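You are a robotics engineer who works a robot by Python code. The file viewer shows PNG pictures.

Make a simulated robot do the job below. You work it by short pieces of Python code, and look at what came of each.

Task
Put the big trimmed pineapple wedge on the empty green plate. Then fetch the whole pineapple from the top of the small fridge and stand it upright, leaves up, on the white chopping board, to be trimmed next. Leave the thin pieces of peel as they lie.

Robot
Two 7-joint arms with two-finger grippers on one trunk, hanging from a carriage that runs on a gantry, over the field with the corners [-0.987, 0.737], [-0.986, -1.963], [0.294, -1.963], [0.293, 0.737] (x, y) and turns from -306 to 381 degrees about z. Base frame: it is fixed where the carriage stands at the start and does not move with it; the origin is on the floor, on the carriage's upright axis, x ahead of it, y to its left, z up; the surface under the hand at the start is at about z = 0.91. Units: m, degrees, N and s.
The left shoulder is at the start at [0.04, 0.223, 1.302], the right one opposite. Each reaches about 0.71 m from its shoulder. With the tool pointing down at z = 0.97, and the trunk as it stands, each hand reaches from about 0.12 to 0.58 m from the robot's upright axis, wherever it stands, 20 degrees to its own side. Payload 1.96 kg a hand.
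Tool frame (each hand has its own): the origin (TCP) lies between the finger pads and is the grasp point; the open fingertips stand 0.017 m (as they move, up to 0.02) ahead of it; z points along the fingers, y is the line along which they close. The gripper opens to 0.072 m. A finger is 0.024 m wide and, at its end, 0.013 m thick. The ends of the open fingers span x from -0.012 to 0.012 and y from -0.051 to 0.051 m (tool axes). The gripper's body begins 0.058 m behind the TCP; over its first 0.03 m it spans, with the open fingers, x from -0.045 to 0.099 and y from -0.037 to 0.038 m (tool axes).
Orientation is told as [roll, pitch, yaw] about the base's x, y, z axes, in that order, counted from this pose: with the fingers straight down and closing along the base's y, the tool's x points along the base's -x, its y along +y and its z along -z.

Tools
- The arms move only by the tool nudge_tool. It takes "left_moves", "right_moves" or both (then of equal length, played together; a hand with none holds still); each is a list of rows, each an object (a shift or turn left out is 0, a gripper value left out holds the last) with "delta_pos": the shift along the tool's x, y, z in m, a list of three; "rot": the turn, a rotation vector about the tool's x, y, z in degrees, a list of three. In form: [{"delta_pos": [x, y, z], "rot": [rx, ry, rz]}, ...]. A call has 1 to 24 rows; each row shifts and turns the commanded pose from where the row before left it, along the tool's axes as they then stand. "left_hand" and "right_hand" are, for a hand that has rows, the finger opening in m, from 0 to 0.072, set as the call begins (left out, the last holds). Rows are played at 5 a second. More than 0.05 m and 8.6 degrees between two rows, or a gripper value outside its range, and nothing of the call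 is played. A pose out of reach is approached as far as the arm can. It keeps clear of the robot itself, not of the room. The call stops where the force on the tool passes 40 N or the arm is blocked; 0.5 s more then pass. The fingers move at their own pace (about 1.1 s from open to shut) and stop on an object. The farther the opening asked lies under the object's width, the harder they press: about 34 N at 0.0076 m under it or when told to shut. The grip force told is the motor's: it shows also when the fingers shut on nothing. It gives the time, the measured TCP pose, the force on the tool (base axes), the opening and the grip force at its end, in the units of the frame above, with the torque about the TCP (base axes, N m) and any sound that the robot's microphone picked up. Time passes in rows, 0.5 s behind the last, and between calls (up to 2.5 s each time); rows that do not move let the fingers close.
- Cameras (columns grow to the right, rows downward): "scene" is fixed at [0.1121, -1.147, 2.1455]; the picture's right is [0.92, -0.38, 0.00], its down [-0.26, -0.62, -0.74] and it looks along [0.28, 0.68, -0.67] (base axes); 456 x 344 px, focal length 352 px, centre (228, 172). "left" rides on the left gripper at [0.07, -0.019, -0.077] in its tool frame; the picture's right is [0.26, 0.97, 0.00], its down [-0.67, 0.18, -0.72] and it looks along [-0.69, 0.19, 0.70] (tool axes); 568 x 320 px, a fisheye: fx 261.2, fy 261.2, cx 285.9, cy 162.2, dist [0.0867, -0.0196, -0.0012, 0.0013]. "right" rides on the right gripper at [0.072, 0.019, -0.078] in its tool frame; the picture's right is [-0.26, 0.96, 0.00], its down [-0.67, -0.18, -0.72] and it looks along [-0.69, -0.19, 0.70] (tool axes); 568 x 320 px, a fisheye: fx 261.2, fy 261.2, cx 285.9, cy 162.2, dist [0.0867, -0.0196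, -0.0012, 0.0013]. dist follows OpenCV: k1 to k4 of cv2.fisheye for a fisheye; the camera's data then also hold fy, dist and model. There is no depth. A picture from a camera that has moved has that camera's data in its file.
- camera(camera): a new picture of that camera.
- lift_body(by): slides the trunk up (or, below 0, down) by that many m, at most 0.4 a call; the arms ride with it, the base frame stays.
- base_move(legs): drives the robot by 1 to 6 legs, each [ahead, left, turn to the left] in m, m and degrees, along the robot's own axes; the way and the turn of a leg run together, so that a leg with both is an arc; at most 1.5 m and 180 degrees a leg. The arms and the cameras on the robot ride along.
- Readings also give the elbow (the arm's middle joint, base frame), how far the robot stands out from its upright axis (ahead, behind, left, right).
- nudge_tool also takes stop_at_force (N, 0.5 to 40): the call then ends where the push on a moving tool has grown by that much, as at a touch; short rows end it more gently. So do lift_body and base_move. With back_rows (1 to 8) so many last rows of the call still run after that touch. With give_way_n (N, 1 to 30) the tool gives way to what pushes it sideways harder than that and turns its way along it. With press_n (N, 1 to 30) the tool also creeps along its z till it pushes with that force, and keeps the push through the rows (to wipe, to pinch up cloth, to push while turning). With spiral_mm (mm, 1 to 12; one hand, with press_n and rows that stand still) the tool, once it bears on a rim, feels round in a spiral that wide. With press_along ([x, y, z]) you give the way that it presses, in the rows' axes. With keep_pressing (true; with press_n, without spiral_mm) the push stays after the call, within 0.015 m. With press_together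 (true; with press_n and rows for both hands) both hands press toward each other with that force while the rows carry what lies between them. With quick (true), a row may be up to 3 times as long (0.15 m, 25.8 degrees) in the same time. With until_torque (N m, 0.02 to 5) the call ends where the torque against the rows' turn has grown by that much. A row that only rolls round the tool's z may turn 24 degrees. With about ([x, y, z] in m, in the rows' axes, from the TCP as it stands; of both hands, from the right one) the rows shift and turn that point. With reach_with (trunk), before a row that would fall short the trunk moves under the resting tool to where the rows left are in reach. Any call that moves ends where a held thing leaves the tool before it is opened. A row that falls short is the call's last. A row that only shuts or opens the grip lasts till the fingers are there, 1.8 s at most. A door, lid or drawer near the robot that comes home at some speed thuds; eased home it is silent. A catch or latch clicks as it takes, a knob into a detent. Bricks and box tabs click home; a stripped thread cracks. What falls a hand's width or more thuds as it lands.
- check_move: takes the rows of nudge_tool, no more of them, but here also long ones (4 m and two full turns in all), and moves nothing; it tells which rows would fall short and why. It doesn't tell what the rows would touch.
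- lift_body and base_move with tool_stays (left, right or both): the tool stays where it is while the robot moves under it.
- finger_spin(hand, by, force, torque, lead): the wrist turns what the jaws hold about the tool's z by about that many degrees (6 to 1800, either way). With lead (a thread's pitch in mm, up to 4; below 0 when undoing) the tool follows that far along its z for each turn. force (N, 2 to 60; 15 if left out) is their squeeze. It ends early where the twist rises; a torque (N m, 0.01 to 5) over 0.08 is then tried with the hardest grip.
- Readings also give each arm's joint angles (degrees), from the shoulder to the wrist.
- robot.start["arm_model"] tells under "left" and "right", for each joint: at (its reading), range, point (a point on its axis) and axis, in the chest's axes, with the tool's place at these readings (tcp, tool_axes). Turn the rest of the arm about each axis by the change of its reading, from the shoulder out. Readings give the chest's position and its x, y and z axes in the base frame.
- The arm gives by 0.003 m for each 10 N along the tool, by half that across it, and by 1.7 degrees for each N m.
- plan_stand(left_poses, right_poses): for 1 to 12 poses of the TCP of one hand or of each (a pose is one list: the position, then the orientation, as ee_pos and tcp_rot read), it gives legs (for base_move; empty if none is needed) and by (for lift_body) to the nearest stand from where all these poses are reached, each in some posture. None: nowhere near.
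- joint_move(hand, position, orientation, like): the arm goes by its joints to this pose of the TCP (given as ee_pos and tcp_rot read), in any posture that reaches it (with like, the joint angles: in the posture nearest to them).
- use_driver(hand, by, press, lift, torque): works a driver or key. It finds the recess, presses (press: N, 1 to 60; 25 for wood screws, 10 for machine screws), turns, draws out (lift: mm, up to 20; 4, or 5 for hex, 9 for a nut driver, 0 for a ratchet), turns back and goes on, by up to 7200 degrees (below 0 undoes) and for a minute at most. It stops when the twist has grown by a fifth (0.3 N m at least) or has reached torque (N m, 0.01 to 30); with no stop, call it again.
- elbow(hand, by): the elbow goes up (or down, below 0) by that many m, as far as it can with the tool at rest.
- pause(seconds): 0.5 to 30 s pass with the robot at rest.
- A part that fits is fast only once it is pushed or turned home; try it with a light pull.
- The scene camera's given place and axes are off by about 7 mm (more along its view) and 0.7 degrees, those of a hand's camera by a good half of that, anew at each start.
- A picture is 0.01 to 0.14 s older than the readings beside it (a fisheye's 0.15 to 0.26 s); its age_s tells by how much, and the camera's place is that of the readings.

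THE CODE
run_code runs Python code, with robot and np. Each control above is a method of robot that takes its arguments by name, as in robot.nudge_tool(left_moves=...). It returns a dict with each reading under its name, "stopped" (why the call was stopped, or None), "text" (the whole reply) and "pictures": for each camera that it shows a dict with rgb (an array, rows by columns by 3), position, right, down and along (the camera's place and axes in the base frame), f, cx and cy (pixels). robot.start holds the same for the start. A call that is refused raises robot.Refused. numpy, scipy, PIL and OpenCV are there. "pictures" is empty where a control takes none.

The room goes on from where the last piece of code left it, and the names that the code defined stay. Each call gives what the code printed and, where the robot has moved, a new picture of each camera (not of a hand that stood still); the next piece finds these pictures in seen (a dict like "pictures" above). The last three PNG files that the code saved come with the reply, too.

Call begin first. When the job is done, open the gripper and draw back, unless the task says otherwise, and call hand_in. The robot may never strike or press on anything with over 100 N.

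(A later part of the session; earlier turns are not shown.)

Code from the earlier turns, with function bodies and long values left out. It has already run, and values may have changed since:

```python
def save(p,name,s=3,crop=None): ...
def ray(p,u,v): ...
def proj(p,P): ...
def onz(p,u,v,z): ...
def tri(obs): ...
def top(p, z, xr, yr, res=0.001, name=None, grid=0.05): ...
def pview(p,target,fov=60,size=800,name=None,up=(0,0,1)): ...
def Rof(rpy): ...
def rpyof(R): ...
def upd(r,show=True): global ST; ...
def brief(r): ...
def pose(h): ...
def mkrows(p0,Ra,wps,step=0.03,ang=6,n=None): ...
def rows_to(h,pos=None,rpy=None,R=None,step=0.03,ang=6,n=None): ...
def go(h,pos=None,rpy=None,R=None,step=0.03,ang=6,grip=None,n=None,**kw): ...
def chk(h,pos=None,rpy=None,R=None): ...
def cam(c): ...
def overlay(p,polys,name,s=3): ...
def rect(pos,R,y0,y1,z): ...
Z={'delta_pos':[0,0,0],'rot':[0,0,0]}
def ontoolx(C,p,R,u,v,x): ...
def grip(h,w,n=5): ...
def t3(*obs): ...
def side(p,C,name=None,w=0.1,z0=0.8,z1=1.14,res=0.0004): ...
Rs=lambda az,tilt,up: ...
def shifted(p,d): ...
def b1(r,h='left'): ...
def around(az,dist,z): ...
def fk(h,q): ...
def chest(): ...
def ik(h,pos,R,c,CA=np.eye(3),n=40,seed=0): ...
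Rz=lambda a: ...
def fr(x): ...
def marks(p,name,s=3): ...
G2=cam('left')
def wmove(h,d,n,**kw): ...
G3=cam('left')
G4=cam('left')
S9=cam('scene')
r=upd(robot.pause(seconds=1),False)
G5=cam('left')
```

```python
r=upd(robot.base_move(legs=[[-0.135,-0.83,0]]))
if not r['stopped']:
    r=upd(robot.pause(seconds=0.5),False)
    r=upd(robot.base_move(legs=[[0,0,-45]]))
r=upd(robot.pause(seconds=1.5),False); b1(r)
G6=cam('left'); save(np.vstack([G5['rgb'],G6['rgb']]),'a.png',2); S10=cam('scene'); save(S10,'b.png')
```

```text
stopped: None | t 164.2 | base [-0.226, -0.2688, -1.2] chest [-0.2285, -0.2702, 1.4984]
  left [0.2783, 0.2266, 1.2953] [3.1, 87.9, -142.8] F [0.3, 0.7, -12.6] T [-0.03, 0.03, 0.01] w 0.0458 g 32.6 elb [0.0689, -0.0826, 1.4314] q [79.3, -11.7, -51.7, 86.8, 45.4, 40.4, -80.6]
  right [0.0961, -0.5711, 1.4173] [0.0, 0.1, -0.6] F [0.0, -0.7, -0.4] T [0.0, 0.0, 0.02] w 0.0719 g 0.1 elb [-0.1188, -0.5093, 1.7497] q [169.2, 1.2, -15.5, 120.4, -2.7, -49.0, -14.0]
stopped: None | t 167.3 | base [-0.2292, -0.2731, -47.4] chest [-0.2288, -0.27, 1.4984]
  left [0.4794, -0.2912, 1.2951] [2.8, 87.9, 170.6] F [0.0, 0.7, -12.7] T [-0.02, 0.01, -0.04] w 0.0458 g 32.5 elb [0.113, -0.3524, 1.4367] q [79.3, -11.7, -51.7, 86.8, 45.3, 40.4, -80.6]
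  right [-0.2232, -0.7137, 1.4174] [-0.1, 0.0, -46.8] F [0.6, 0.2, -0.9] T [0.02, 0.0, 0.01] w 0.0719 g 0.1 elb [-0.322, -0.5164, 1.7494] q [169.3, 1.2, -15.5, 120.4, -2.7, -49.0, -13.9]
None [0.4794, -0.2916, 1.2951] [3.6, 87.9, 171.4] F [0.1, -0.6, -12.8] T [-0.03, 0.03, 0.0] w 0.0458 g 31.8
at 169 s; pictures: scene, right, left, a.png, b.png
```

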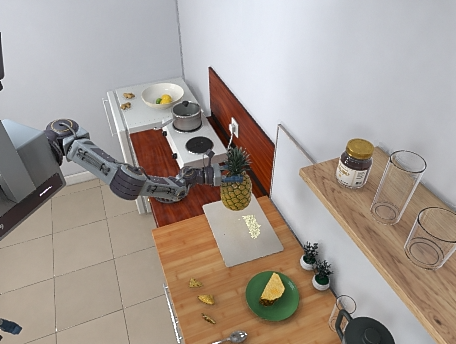

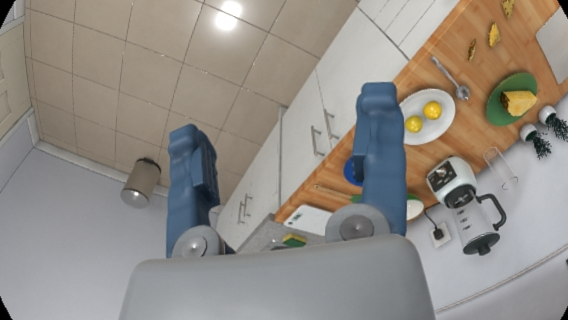

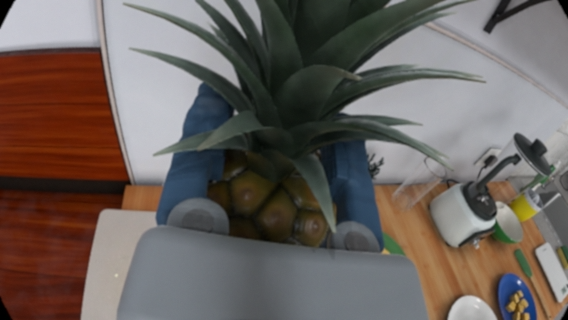

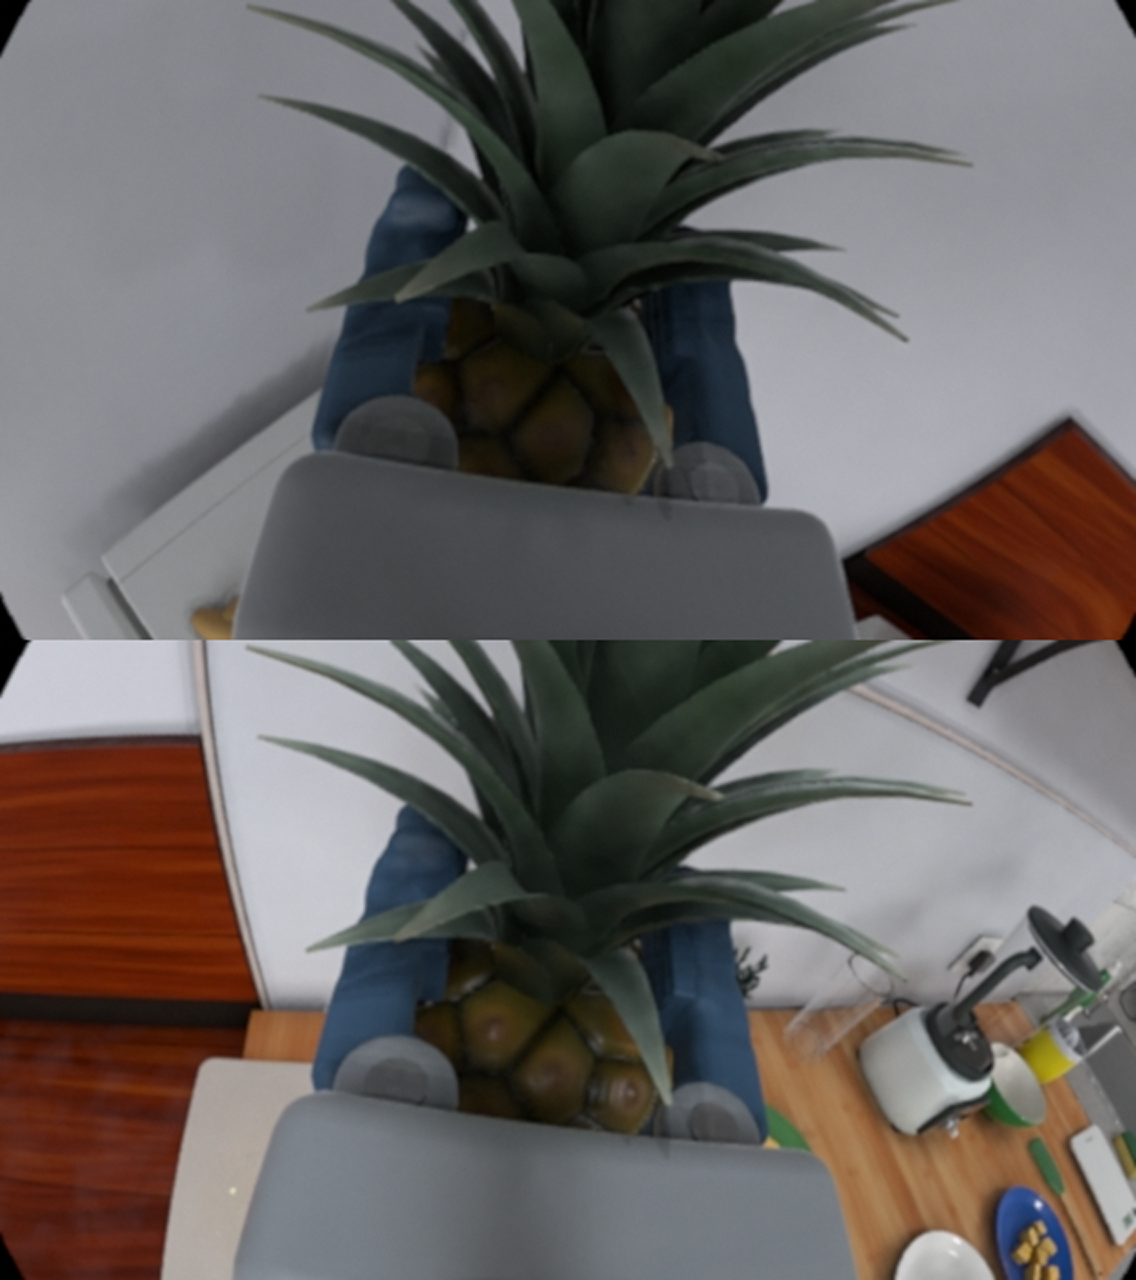

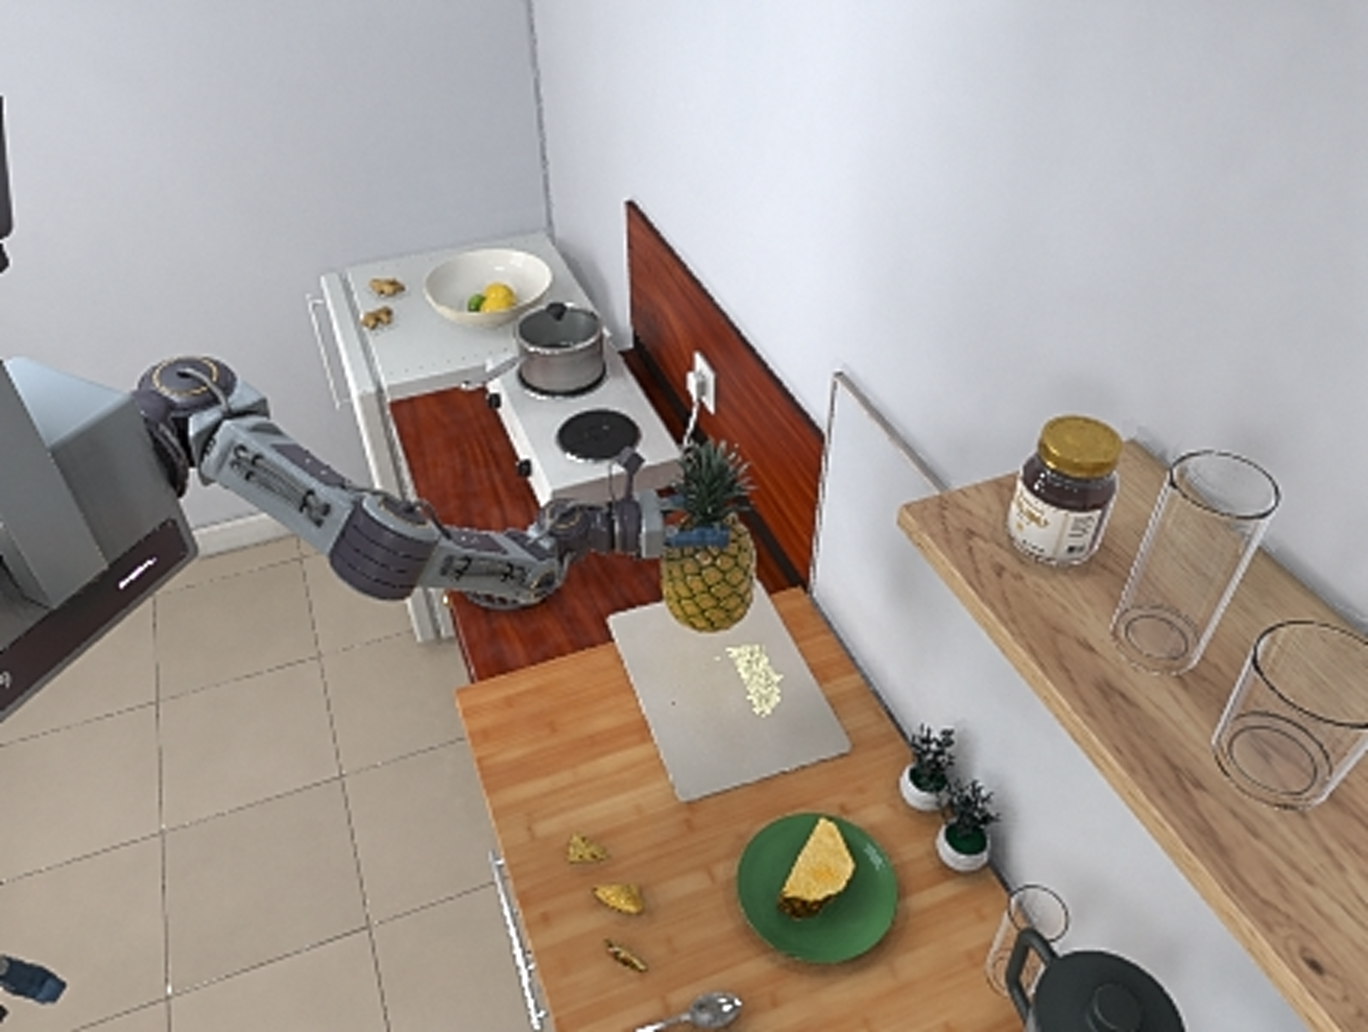

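```python
H1=cam('right'); 
Xw=onz(H1,308,220,0.91); print(Xw, onz(G6,550,270,0.91))
pview(H1,Xw,40,name='a.png'); top(H1,0.905,(0.0,0.85),(-2.2,-0.5),res=0.0012,name='b.png',grid=0.1)
top(G6,0.905,(0.0,0.85),(-2.2,-0.5),res=0.0012,name='c.png',grid=0.1)
```

```text
[ 0.26437964 -1.43882816  0.91      ] [ 0.31561753 -1.39364277  0.91      ]
at 169 s; pictures: a.png, b.png, c.png
```

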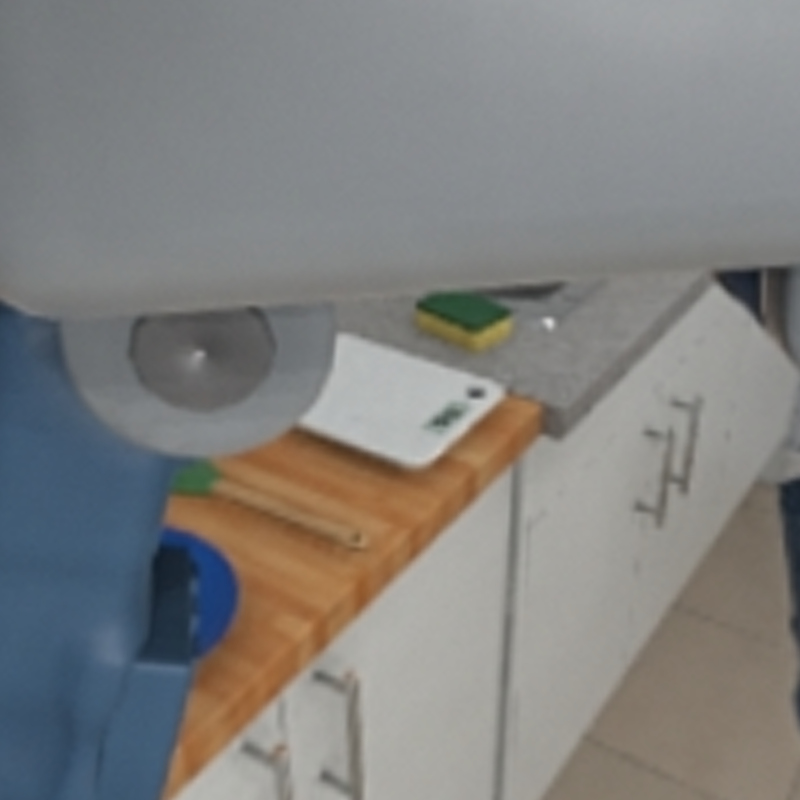

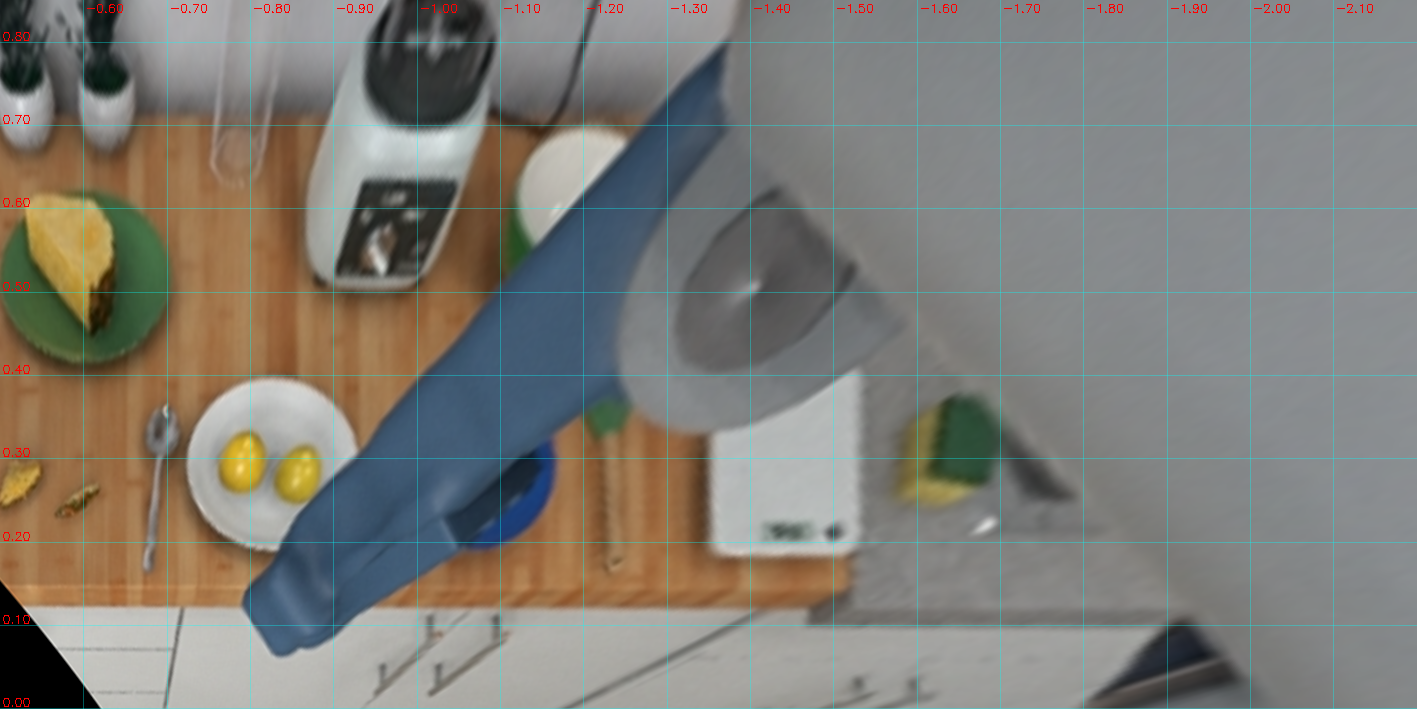

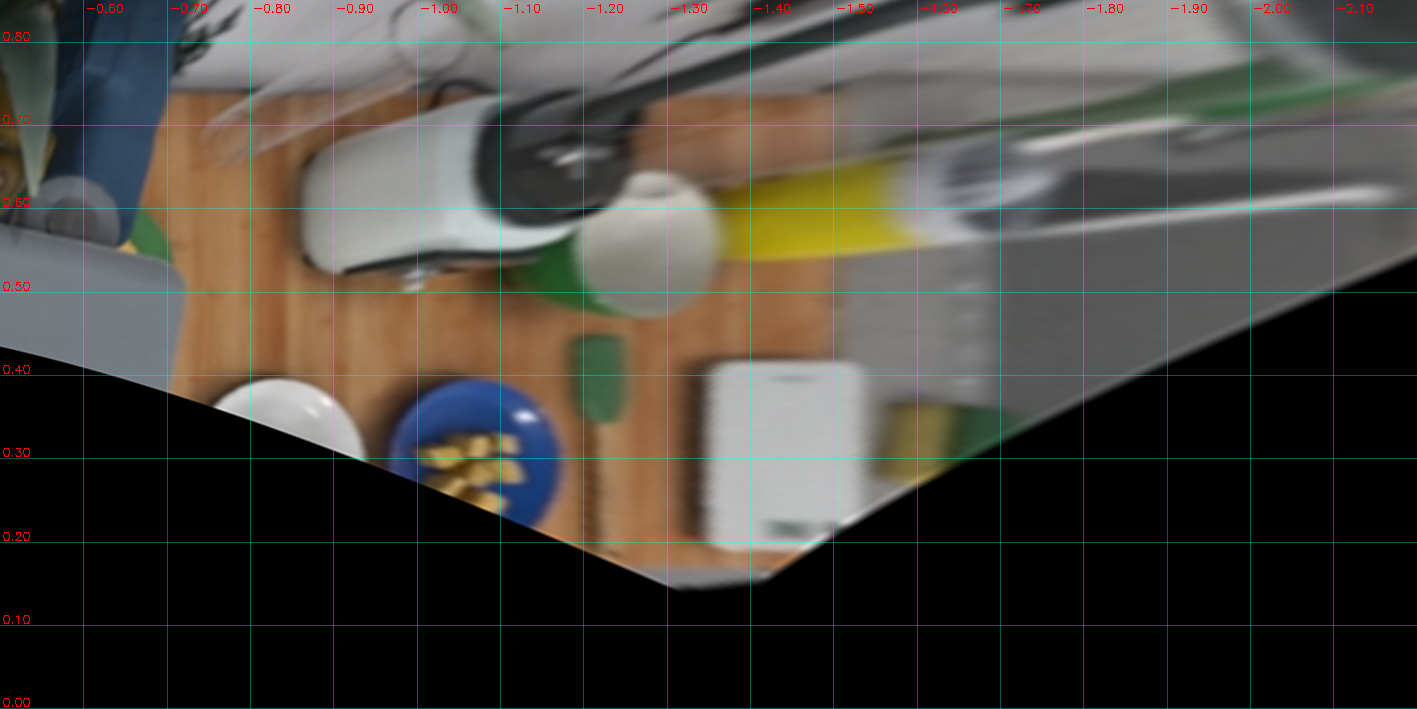

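```python
p,R=pose('right')
r=go('right',p+np.array([0.07,-0.09,0.0]),[0,-20,-47])
upd(robot.pause(seconds=0.7),False)
H2=cam('right'); save(H2,'a.png'); pview(H2,[0.45,-1.9,0.95],60,name='b.png')
```

```text
stopped: None | t 170.1 | base [-0.2292, -0.2731, -47.4] chest [-0.2288, -0.27, 1.4984]
  left [0.4794, -0.2916, 1.2951] [3.3, 87.9, 171.2] F [-0.3, -0.6, -13.2] T [0.01, 0.02, -0.02] w 0.0458 g 32.0 elb [0.113, -0.3524, 1.4367] q [79.3, -11.7, -51.7, 86.8, 45.3, 40.4, -80.6]
  right [-0.1524, -0.8038, 1.4167] [0.0, -19.7, -46.9] F [0.0, 0.1, 1.0] T [0.01, -0.01, -0.04] w 0.0719 g 0.0 elb [-0.3093, -0.5624, 1.7279] q [158.5, 6.3, -12.7, 106.0, -4.4, -32.5, -11.7]
   right joints allow a turn about the tool's z of: [210.0, -180.0]
at 171 s; pictures: scene, right, a.png, b.png
```

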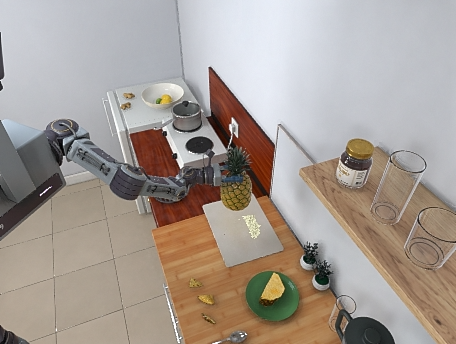

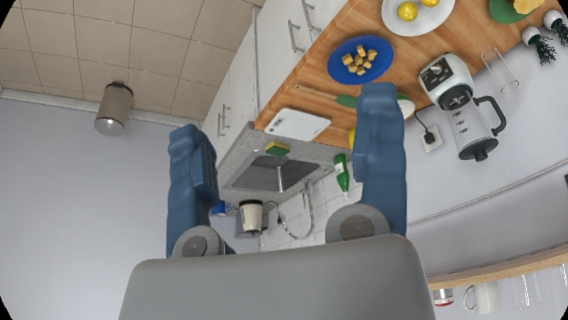

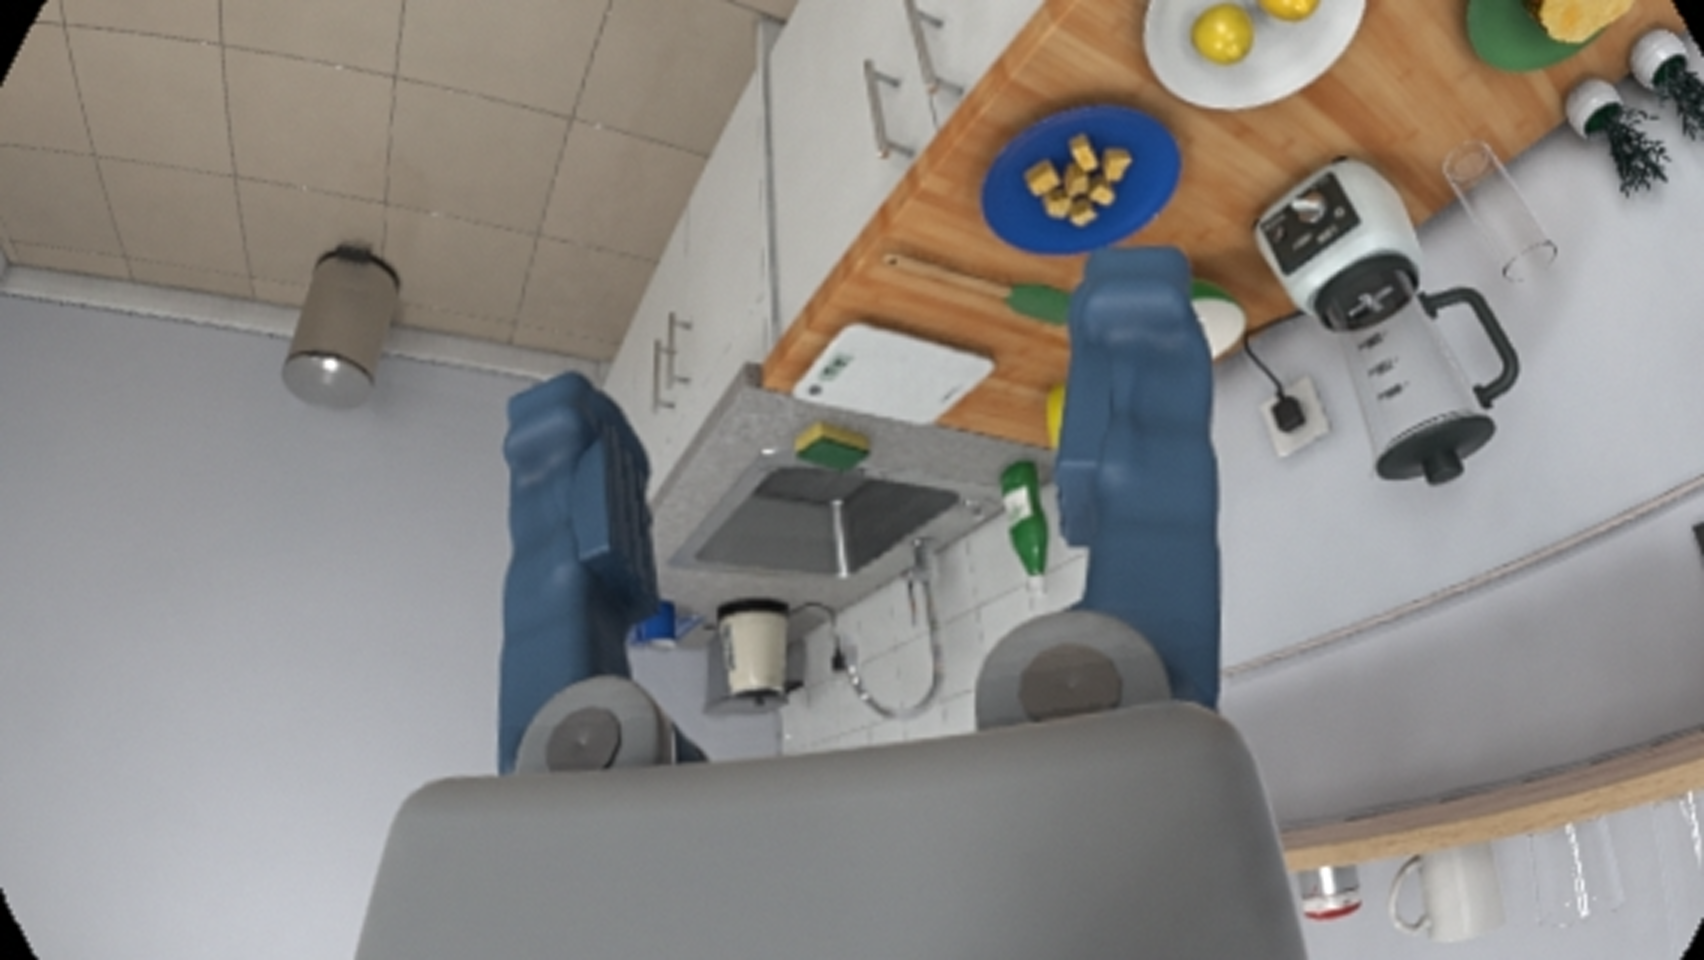

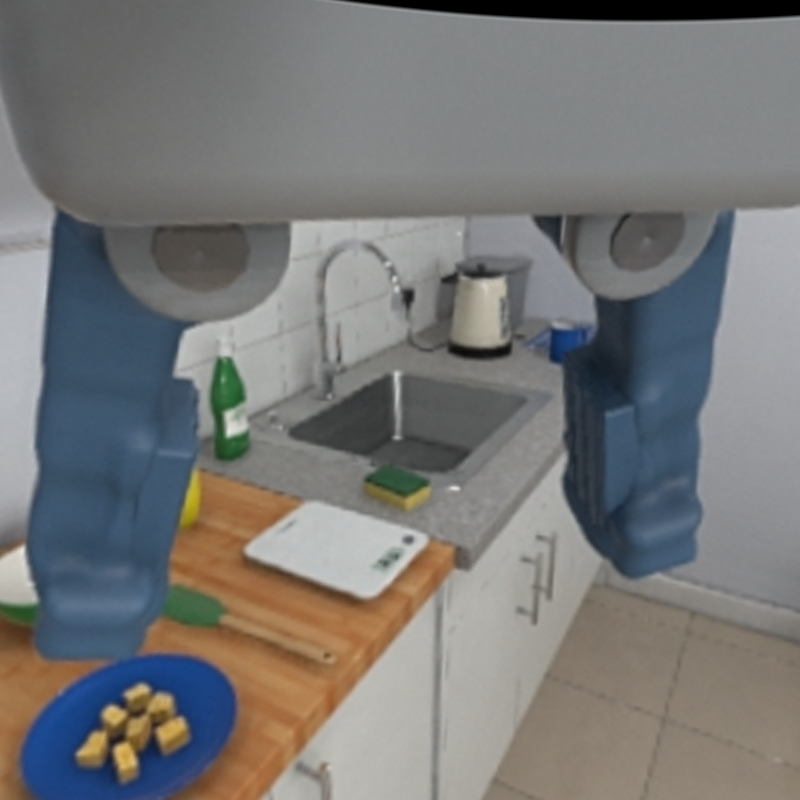

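```python
r=go('right',[-0.05,-0.70,1.36],[0,-20,38])
p,R=pose('left')
r=wmove('left',np.array([0.484,-0.262,p[2]])-p,6); b1(r)
r=upd(robot.lift_body(by=-0.175))
r=upd(robot.pause(seconds=1),False); b1(r)
H3=cam('right'); pview(H3,[0.485,-0.26,1.0],45,name='a.png'); S11=cam('scene'); save(S11,'b.png',6,(150,140,320,330))
```

```text
stopped: None | t 175.0 | base [-0.2292, -0.2731, -47.4] chest [-0.2288, -0.27, 1.4984]
  left [0.4794, -0.2916, 1.2951] [3.4, 87.9, 171.2] F [0.0, 0.4, -12.9] T [-0.04, 0.02, -0.01] w 0.0458 g 31.9 elb [0.113, -0.3524, 1.4367] q [79.3, -11.7, -51.7, 86.8, 45.3, 40.4, -80.6]
  right [-0.0508, -0.6987, 1.3617] [-0.1, -19.9, 37.8] F [-0.6, 0.5, -0.6] T [-0.04, 0.01, -0.01] w 0.0719 g 0.0 elb [-0.2494, -0.5858, 1.6881] q [142.3, 1.3, -5.2, 96.3, -30.4, -41.8, -68.6]
   right joints allow a turn about the tool's z of: [290.0, -120.0]
None [0.4819, -0.262, 1.2965] [3.5, 87.9, 171.3] F [-0.1, 1.1, -13.0] T [0.01, 0.06, 0.01] w 0.0458 g 31.7
stopped: None | t 180.3 | base [-0.2292, -0.2731, -47.4] chest [-0.2298, -0.2691, 1.3254]
  left [0.4826, -0.2619, 1.1227] [3.1, 87.9, 170.9] F [0.2, 0.1, -12.7] T [0.04, 0.02, -0.02] w 0.0458 g 32.0 elb [0.1223, -0.3447, 1.2545] q [78.2, -8.1, -51.9, 88.1, 47.6, 44.6, -77.2]
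  right [-0.0516, -0.7, 1.1869] [-0.1, -19.9, 37.7] F [-0.3, 0.2, -0.2] T [-0.02, 0.01, 0.0] w 0.0719 g 0.0 elb [-0.2483, -0.5879, 1.5127] q [142.4, 1.6, -4.8, 96.4, -29.8, -42.0, -68.9]
None [0.4826, -0.262, 1.1224] [3.3, 88.0, 171.1] F [0.0, -0.1, -13.4] T [-0.02, 0.0, -0.02] w 0.0458 g 31.6
at 181 s; pictures: scene, right, left, a.png, b.png
```

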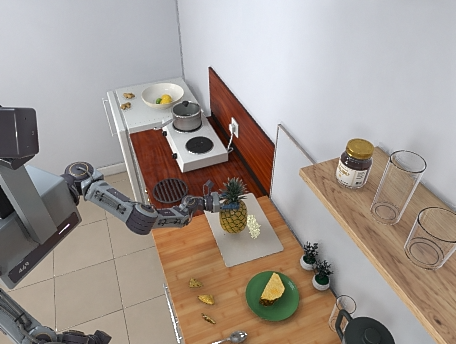

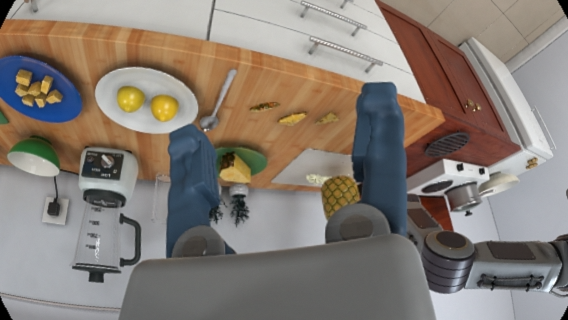

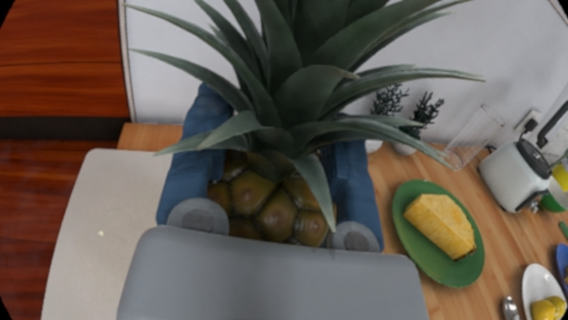

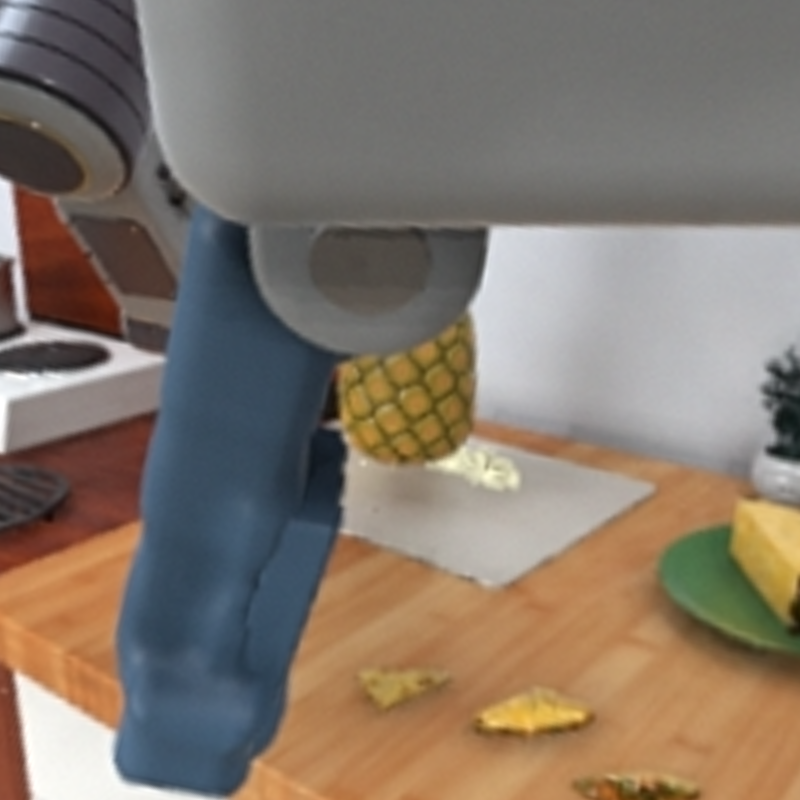

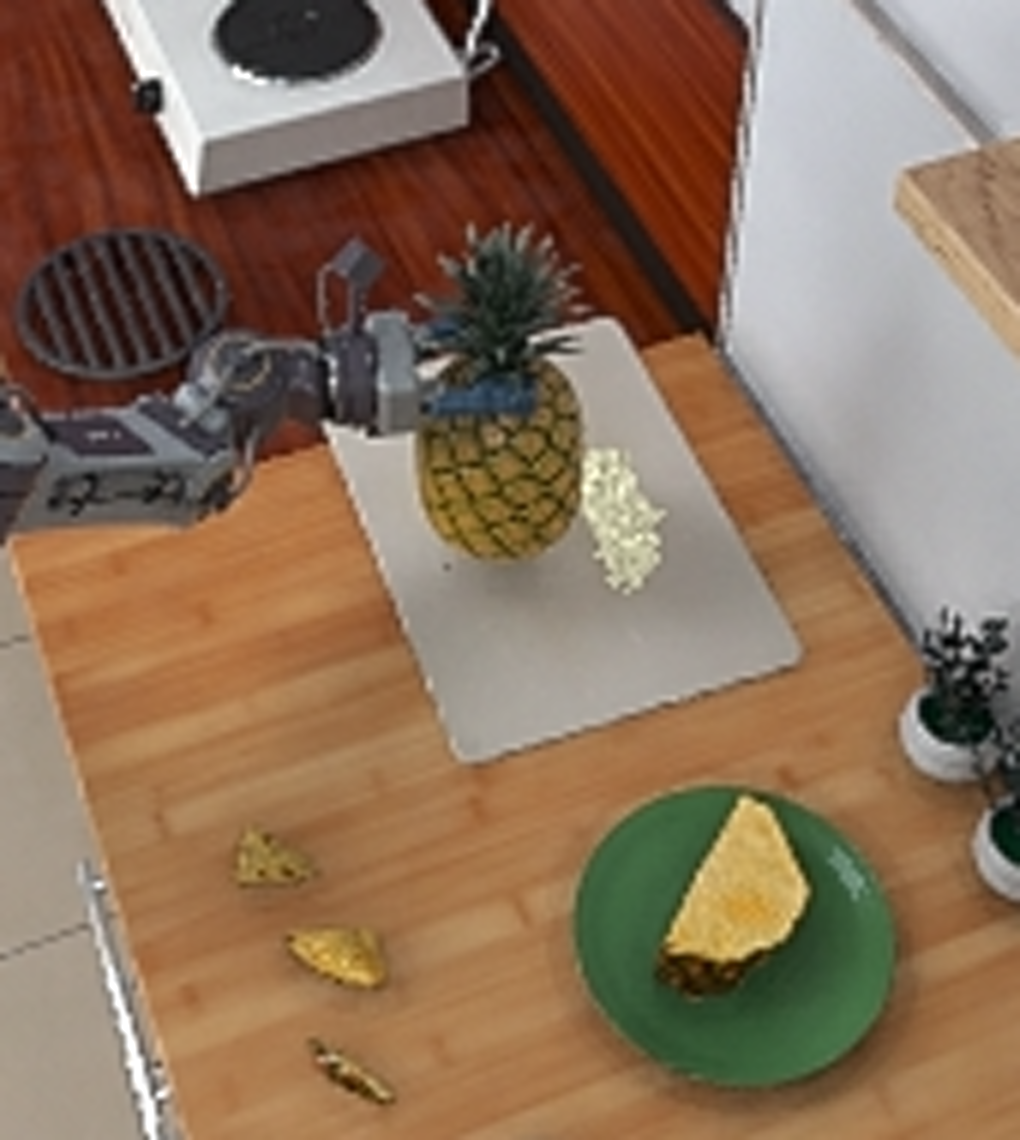

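```python
r=go('right',[-0.02,-0.66,1.16],[0,-38,48])
p,R=pose('left')
r=upd(robot.nudge_tool(left_moves=[{'delta_pos':(R.T@np.array([0,0,-0.0025])).tolist()}]*24,stop_at_force=9),False); b1(r)
r=upd(robot.pause(seconds=1),False); b1(r)
H4=cam('right'); pview(H4,[0.485,-0.26,1.02],30,name='a.png'); G7=cam('left'); save(np.vstack([G2['rgb'],G7['rgb']]),'b.png',2)
```

```text
stopped: None | t 182.9 | base [-0.2292, -0.2731, -47.4] chest [-0.2298, -0.2691, 1.3253]
  left [0.4827, -0.262, 1.1223] [3.3, 88.0, 171.1] F [-0.2, 0.0, -13.8] T [0.0, 0.03, -0.01] w 0.0458 g 31.4 elb [0.1223, -0.3447, 1.2545] q [78.2, -8.1, -51.9, 88.0, 47.7, 44.6, -77.2]
  right [-0.0192, -0.6595, 1.16] [0.0, -38.3, 48.3] F [-0.6, 0.0, -0.4] T [-0.02, 0.0, -0.01] w 0.0719 g 0.1 elb [-0.2546, -0.6357, 1.4724] q [131.4, 9.8, 1.7, 92.8, -39.8, -39.3, -75.8]
   right joints allow a turn about the tool's z of: [300.0, -110.0]
stopped in row 20 (left hand): the force on the tool changed by as much as was asked; the commanded pose now lies on the row's line, as far along as the tool got [0.4812, -0.2618, 1.0809] [5.0, 88.0, 172.8] F [-0.1, -0.3, -8.5] T [-0.02, -0.01, -0.01] w 0.0458 g 31.5
None [0.4812, -0.2617, 1.0809] [4.9, 88.0, 172.7] F [0.6, -0.6, -8.1] T [0.0, -0.05, 0.02] w 0.0458 g 31.3
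at 188 s; pictures: scene, right, left, a.png, b.png
```

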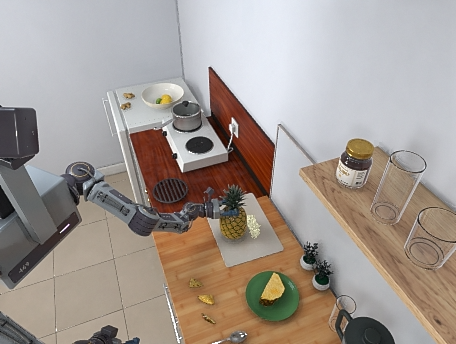

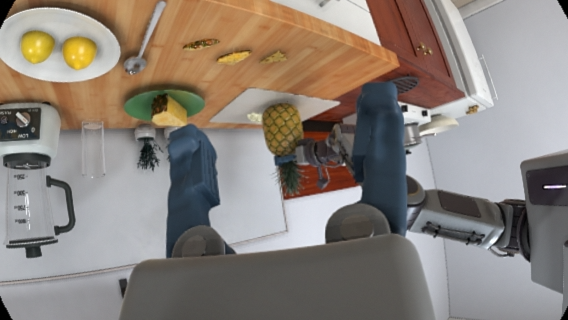

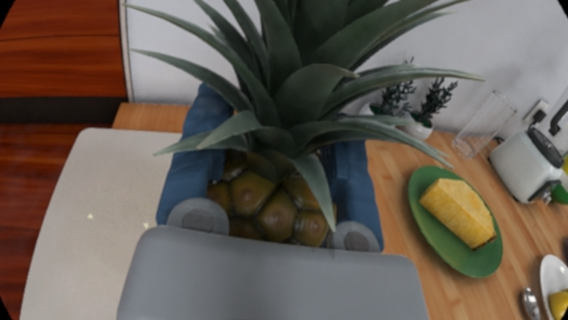

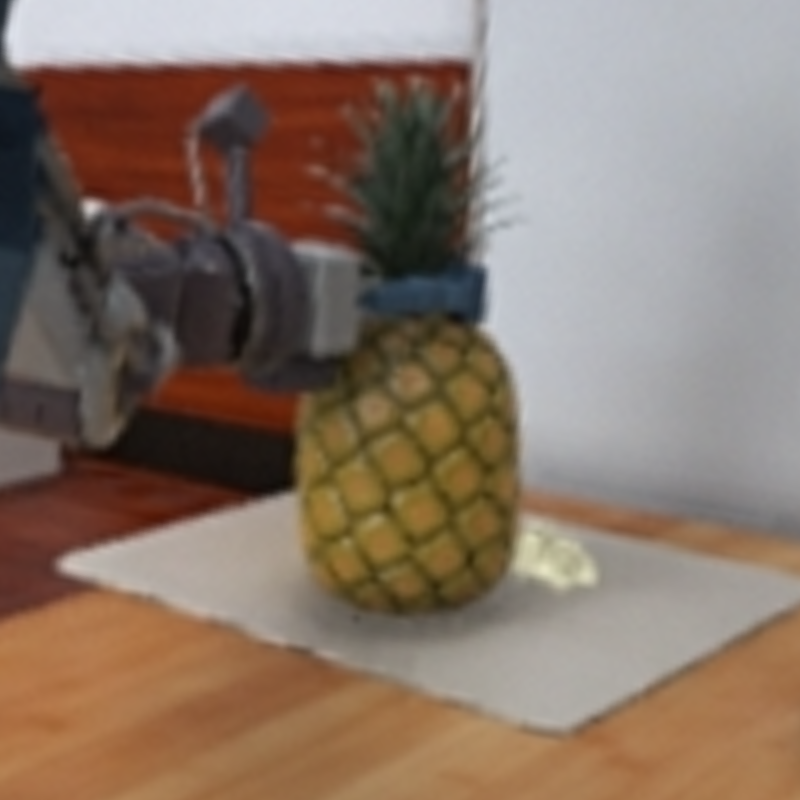

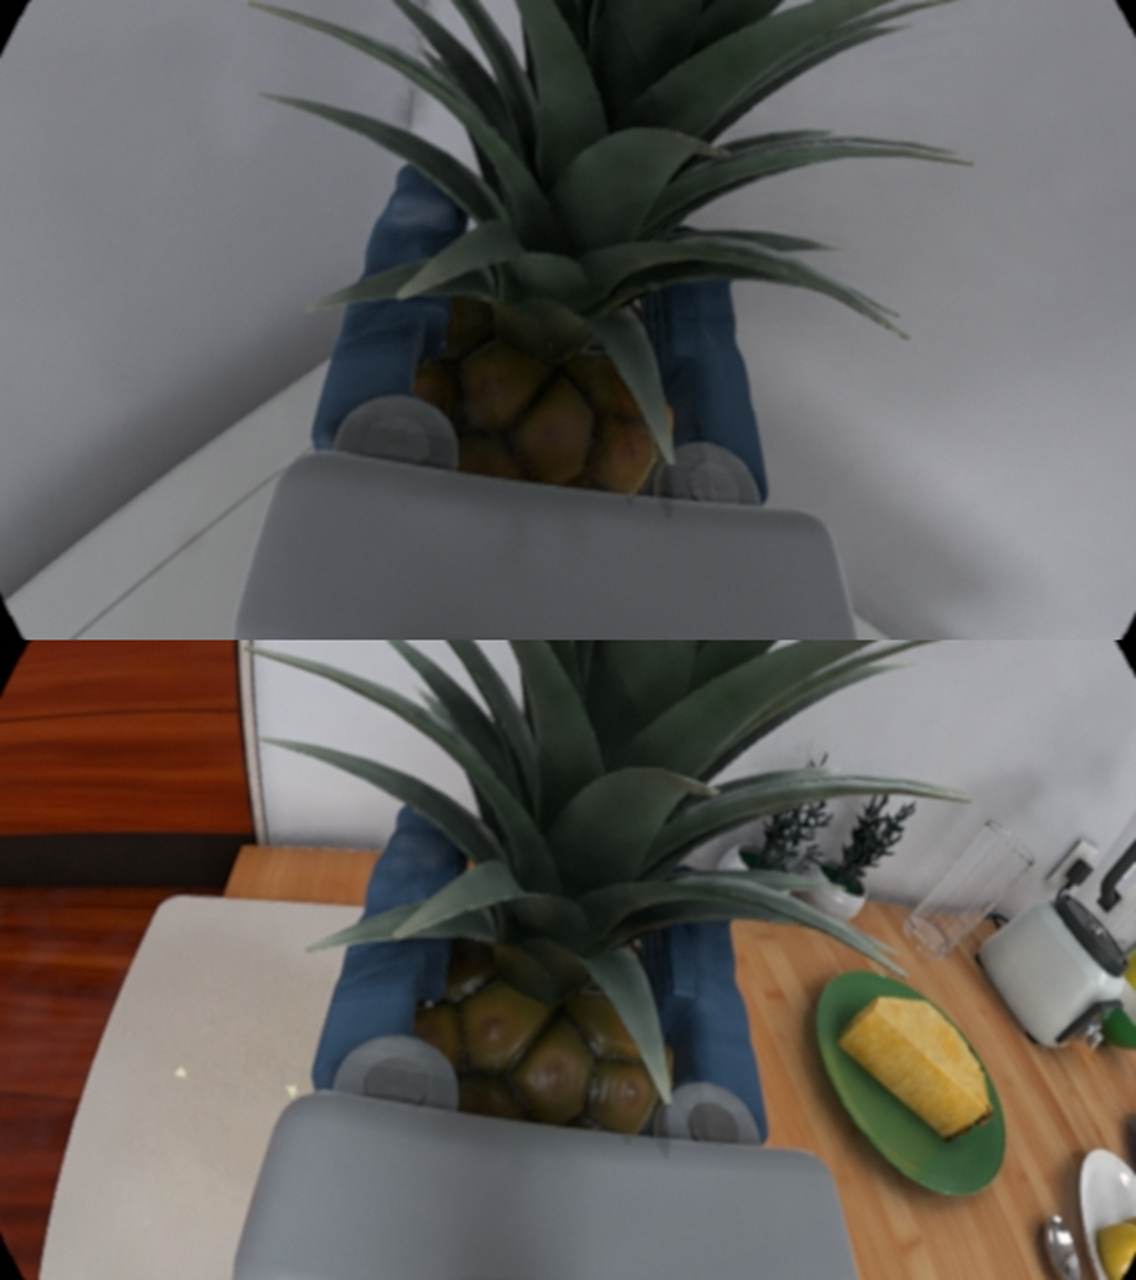

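```python
for i in range(5):
    r=wmove('left',[0,0,-0.0005],1); b1(r)
    if r['left_contact_force'][2]>-1.5: break
r=upd(robot.pause(seconds=1),False); b1(r)
if r['left_contact_force'][2]>-3:
    ims=[]
    for w in (0.044,0.049,0.058,0.072):
        r=upd(robot.nudge_tool(left_moves=[Z]*4,left_hand=w),False); b1(r)
    r=upd(robot.pause(seconds=1),False)
    G8=cam('left'); save(np.vstack([G7['rgb'],G8['rgb']]),'b.png',2)
    H5=cam('right'); pview(H5,[0.485,-0.26,1.02],30,name='a.png')
```

```text
None [0.4811, -0.2621, 1.0809] [1.2, 88.0, 169.1] F [0.2, -0.2, -10.0] T [0.03, -0.03, 0.0] w 0.0458 g 31.8
None [0.481, -0.2623, 1.0809] [-2.0, 87.9, 166.0] F [-0.1, 0.7, -9.3] T [0.08, -0.03, -0.02] w 0.0458 g 31.9
None [0.4834, -0.2617, 1.0801] [-3.7, 88.0, 164.1] F [-0.6, 0.7, -9.7] T [0.12, -0.01, 0.02] w 0.0458 g 31.8
None [0.4838, -0.2613, 1.0802] [0.8, 87.9, 168.5] F [-1.3, 0.2, -4.9] T [0.04, 0.02, 0.0] w 0.0458 g 31.7
None [0.4839, -0.2617, 1.0801] [-3.0, 88.1, 164.8] F [-2.3, -0.7, 1.5] T [0.08, 0.02, 0.01] w 0.0458 g 31.5
None [0.4819, -0.2608, 1.0804] [-3.0, 88.1, 164.8] F [-2.3, -0.6, 1.0] T [0.13, -0.04, -0.02] w 0.0458 g 31.7
None [0.4813, -0.2611, 1.0813] [-6.0, 88.2, 161.9] F [-0.1, -0.6, -0.3] T [0.16, -0.04, -0.02] w 0.0467 g 7.6
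None [0.4813, -0.2611, 1.0812] [-3.8, 88.1, 164.2] F [0.2, -0.2, -0.5] T [-0.01, -0.03, 0.01] w 0.0485 g 0.1
None [0.4813, -0.2611, 1.0812] [-3.6, 88.2, 164.1] F [0.7, 0.2, -0.6] T [-0.02, 0.0, -0.01] w 0.058 g 0.1
None [0.4813, -0.2611, 1.0812] [-3.8, 88.1, 164.2] F [-0.5, 0.2, -0.2] T [0.0, 0.01, 0.02] w 0.072 g 0.2
at 201 s; pictures: scene, left, b.png, a.png
```

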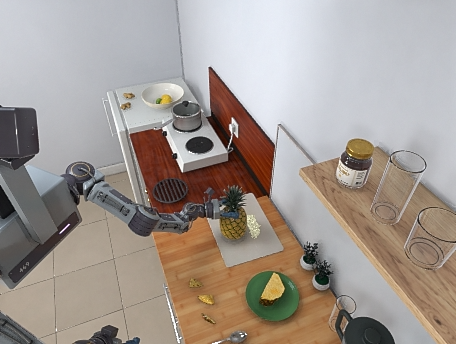

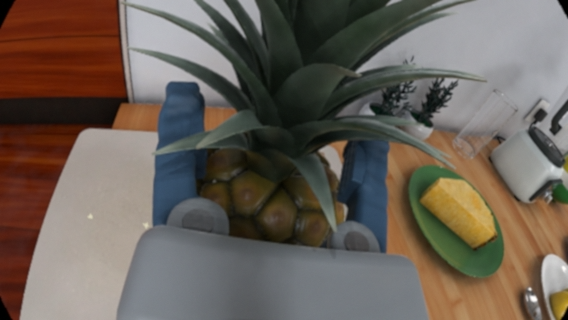

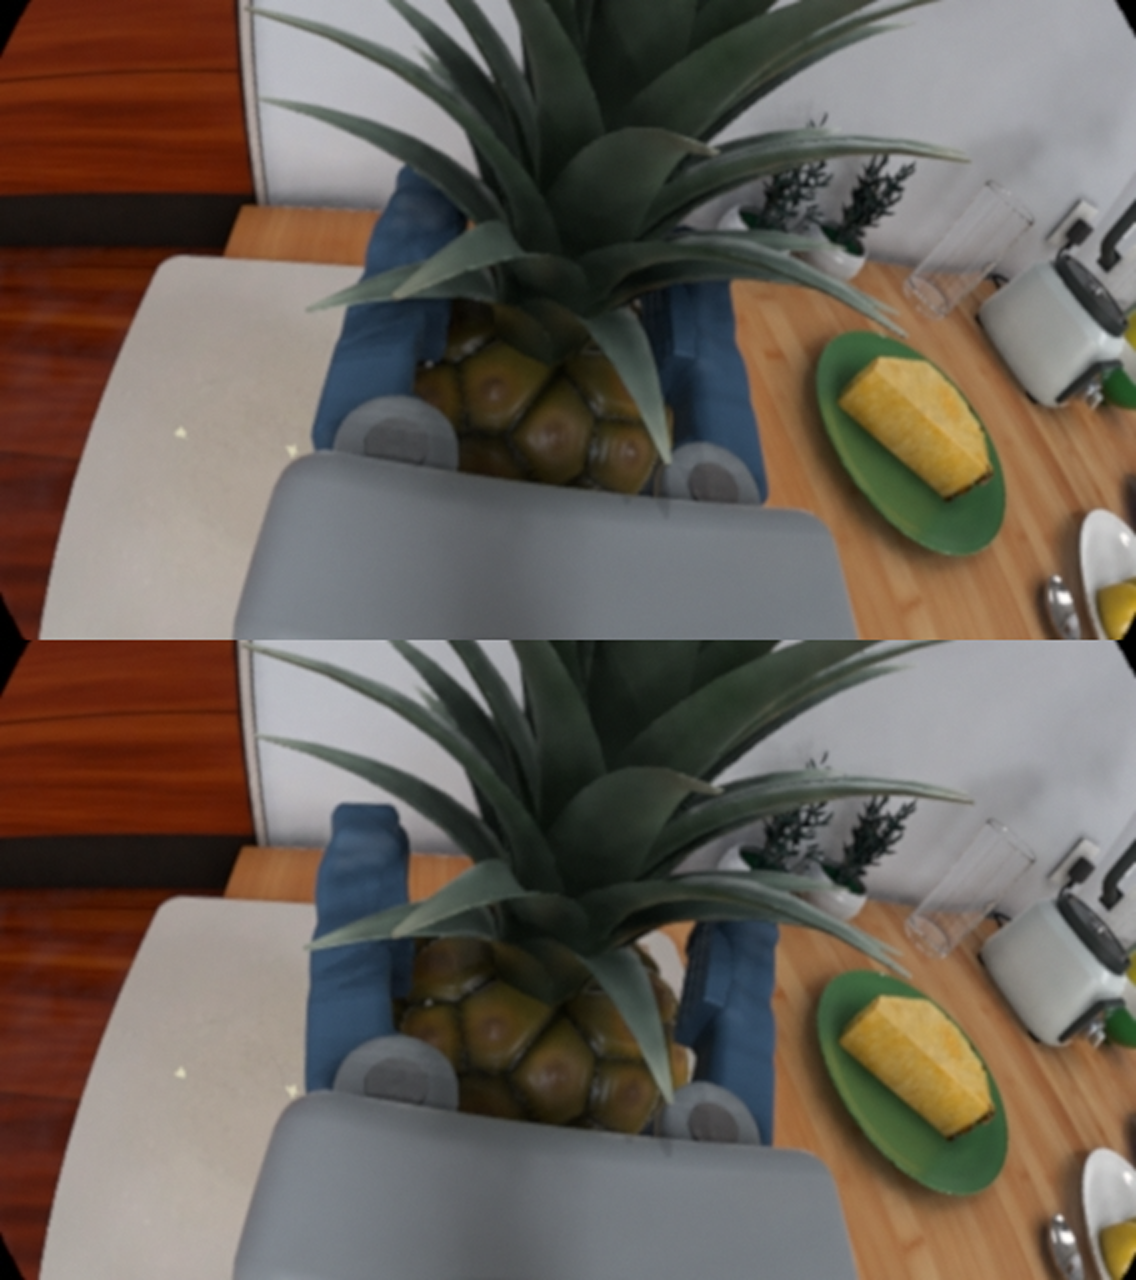

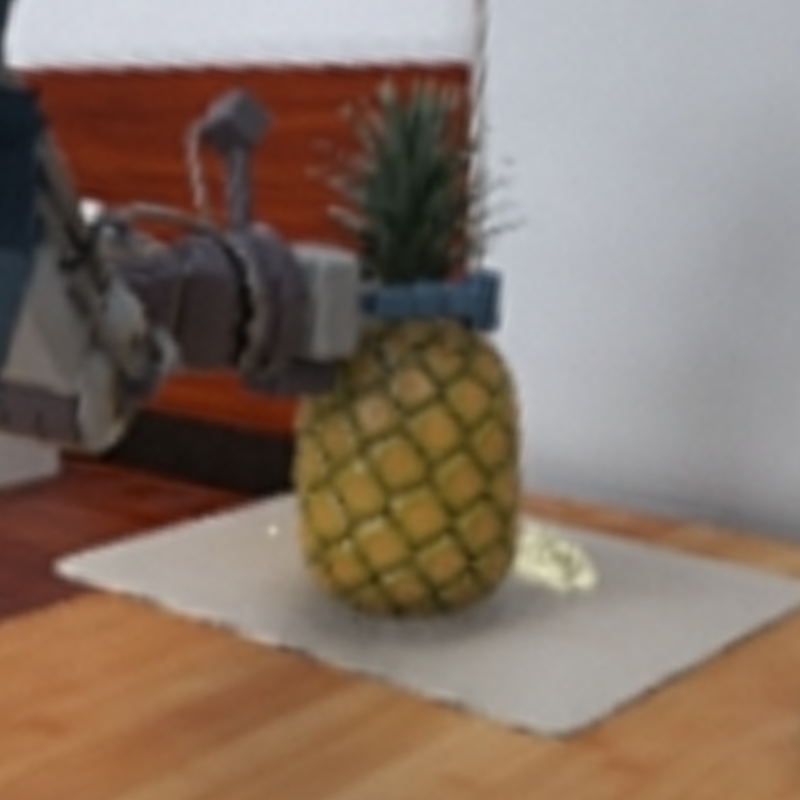

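```python
p,R=pose('left'); b=-R[:,2].copy(); b[2]=0; b/=np.linalg.norm(b)
r=wmove('left',b*0.012+np.array([0,0,-0.002]),6,stop_at_force=2.5); b1(r)
if not r['stopped']:
    r=wmove('left',b*0.04,14,stop_at_force=2.5); b1(r)
if not r['stopped']:
    r=wmove('left',b*0.05,10,stop_at_force=3); b1(r)
r=upd(robot.pause(seconds=1),False)
H6=cam('right'); pview(H6,[0.485,-0.26,1.02],30,name='a.png'); G9=cam('left'); save(G9,'b.png',2)
```

```text
None [0.4715, -0.2594, 1.075] [-3.3, 88.0, 164.6] F [0.4, 0.2, 0.1] T [-0.02, 0.02, -0.01] w 0.072 g 0.1
None [0.4306, -0.2511, 1.0748] [-3.6, 88.0, 164.2] F [0.0, -0.6, -0.4] T [0.01, -0.01, 0.04] w 0.072 g 0.0
None [0.3835, -0.239, 1.0746] [-3.4, 87.9, 164.5] F [0.6, 0.1, 0.3] T [0.0, 0.02, 0.03] w 0.072 g 0.0
at 211 s; pictures: scene, left, a.png, b.png
```

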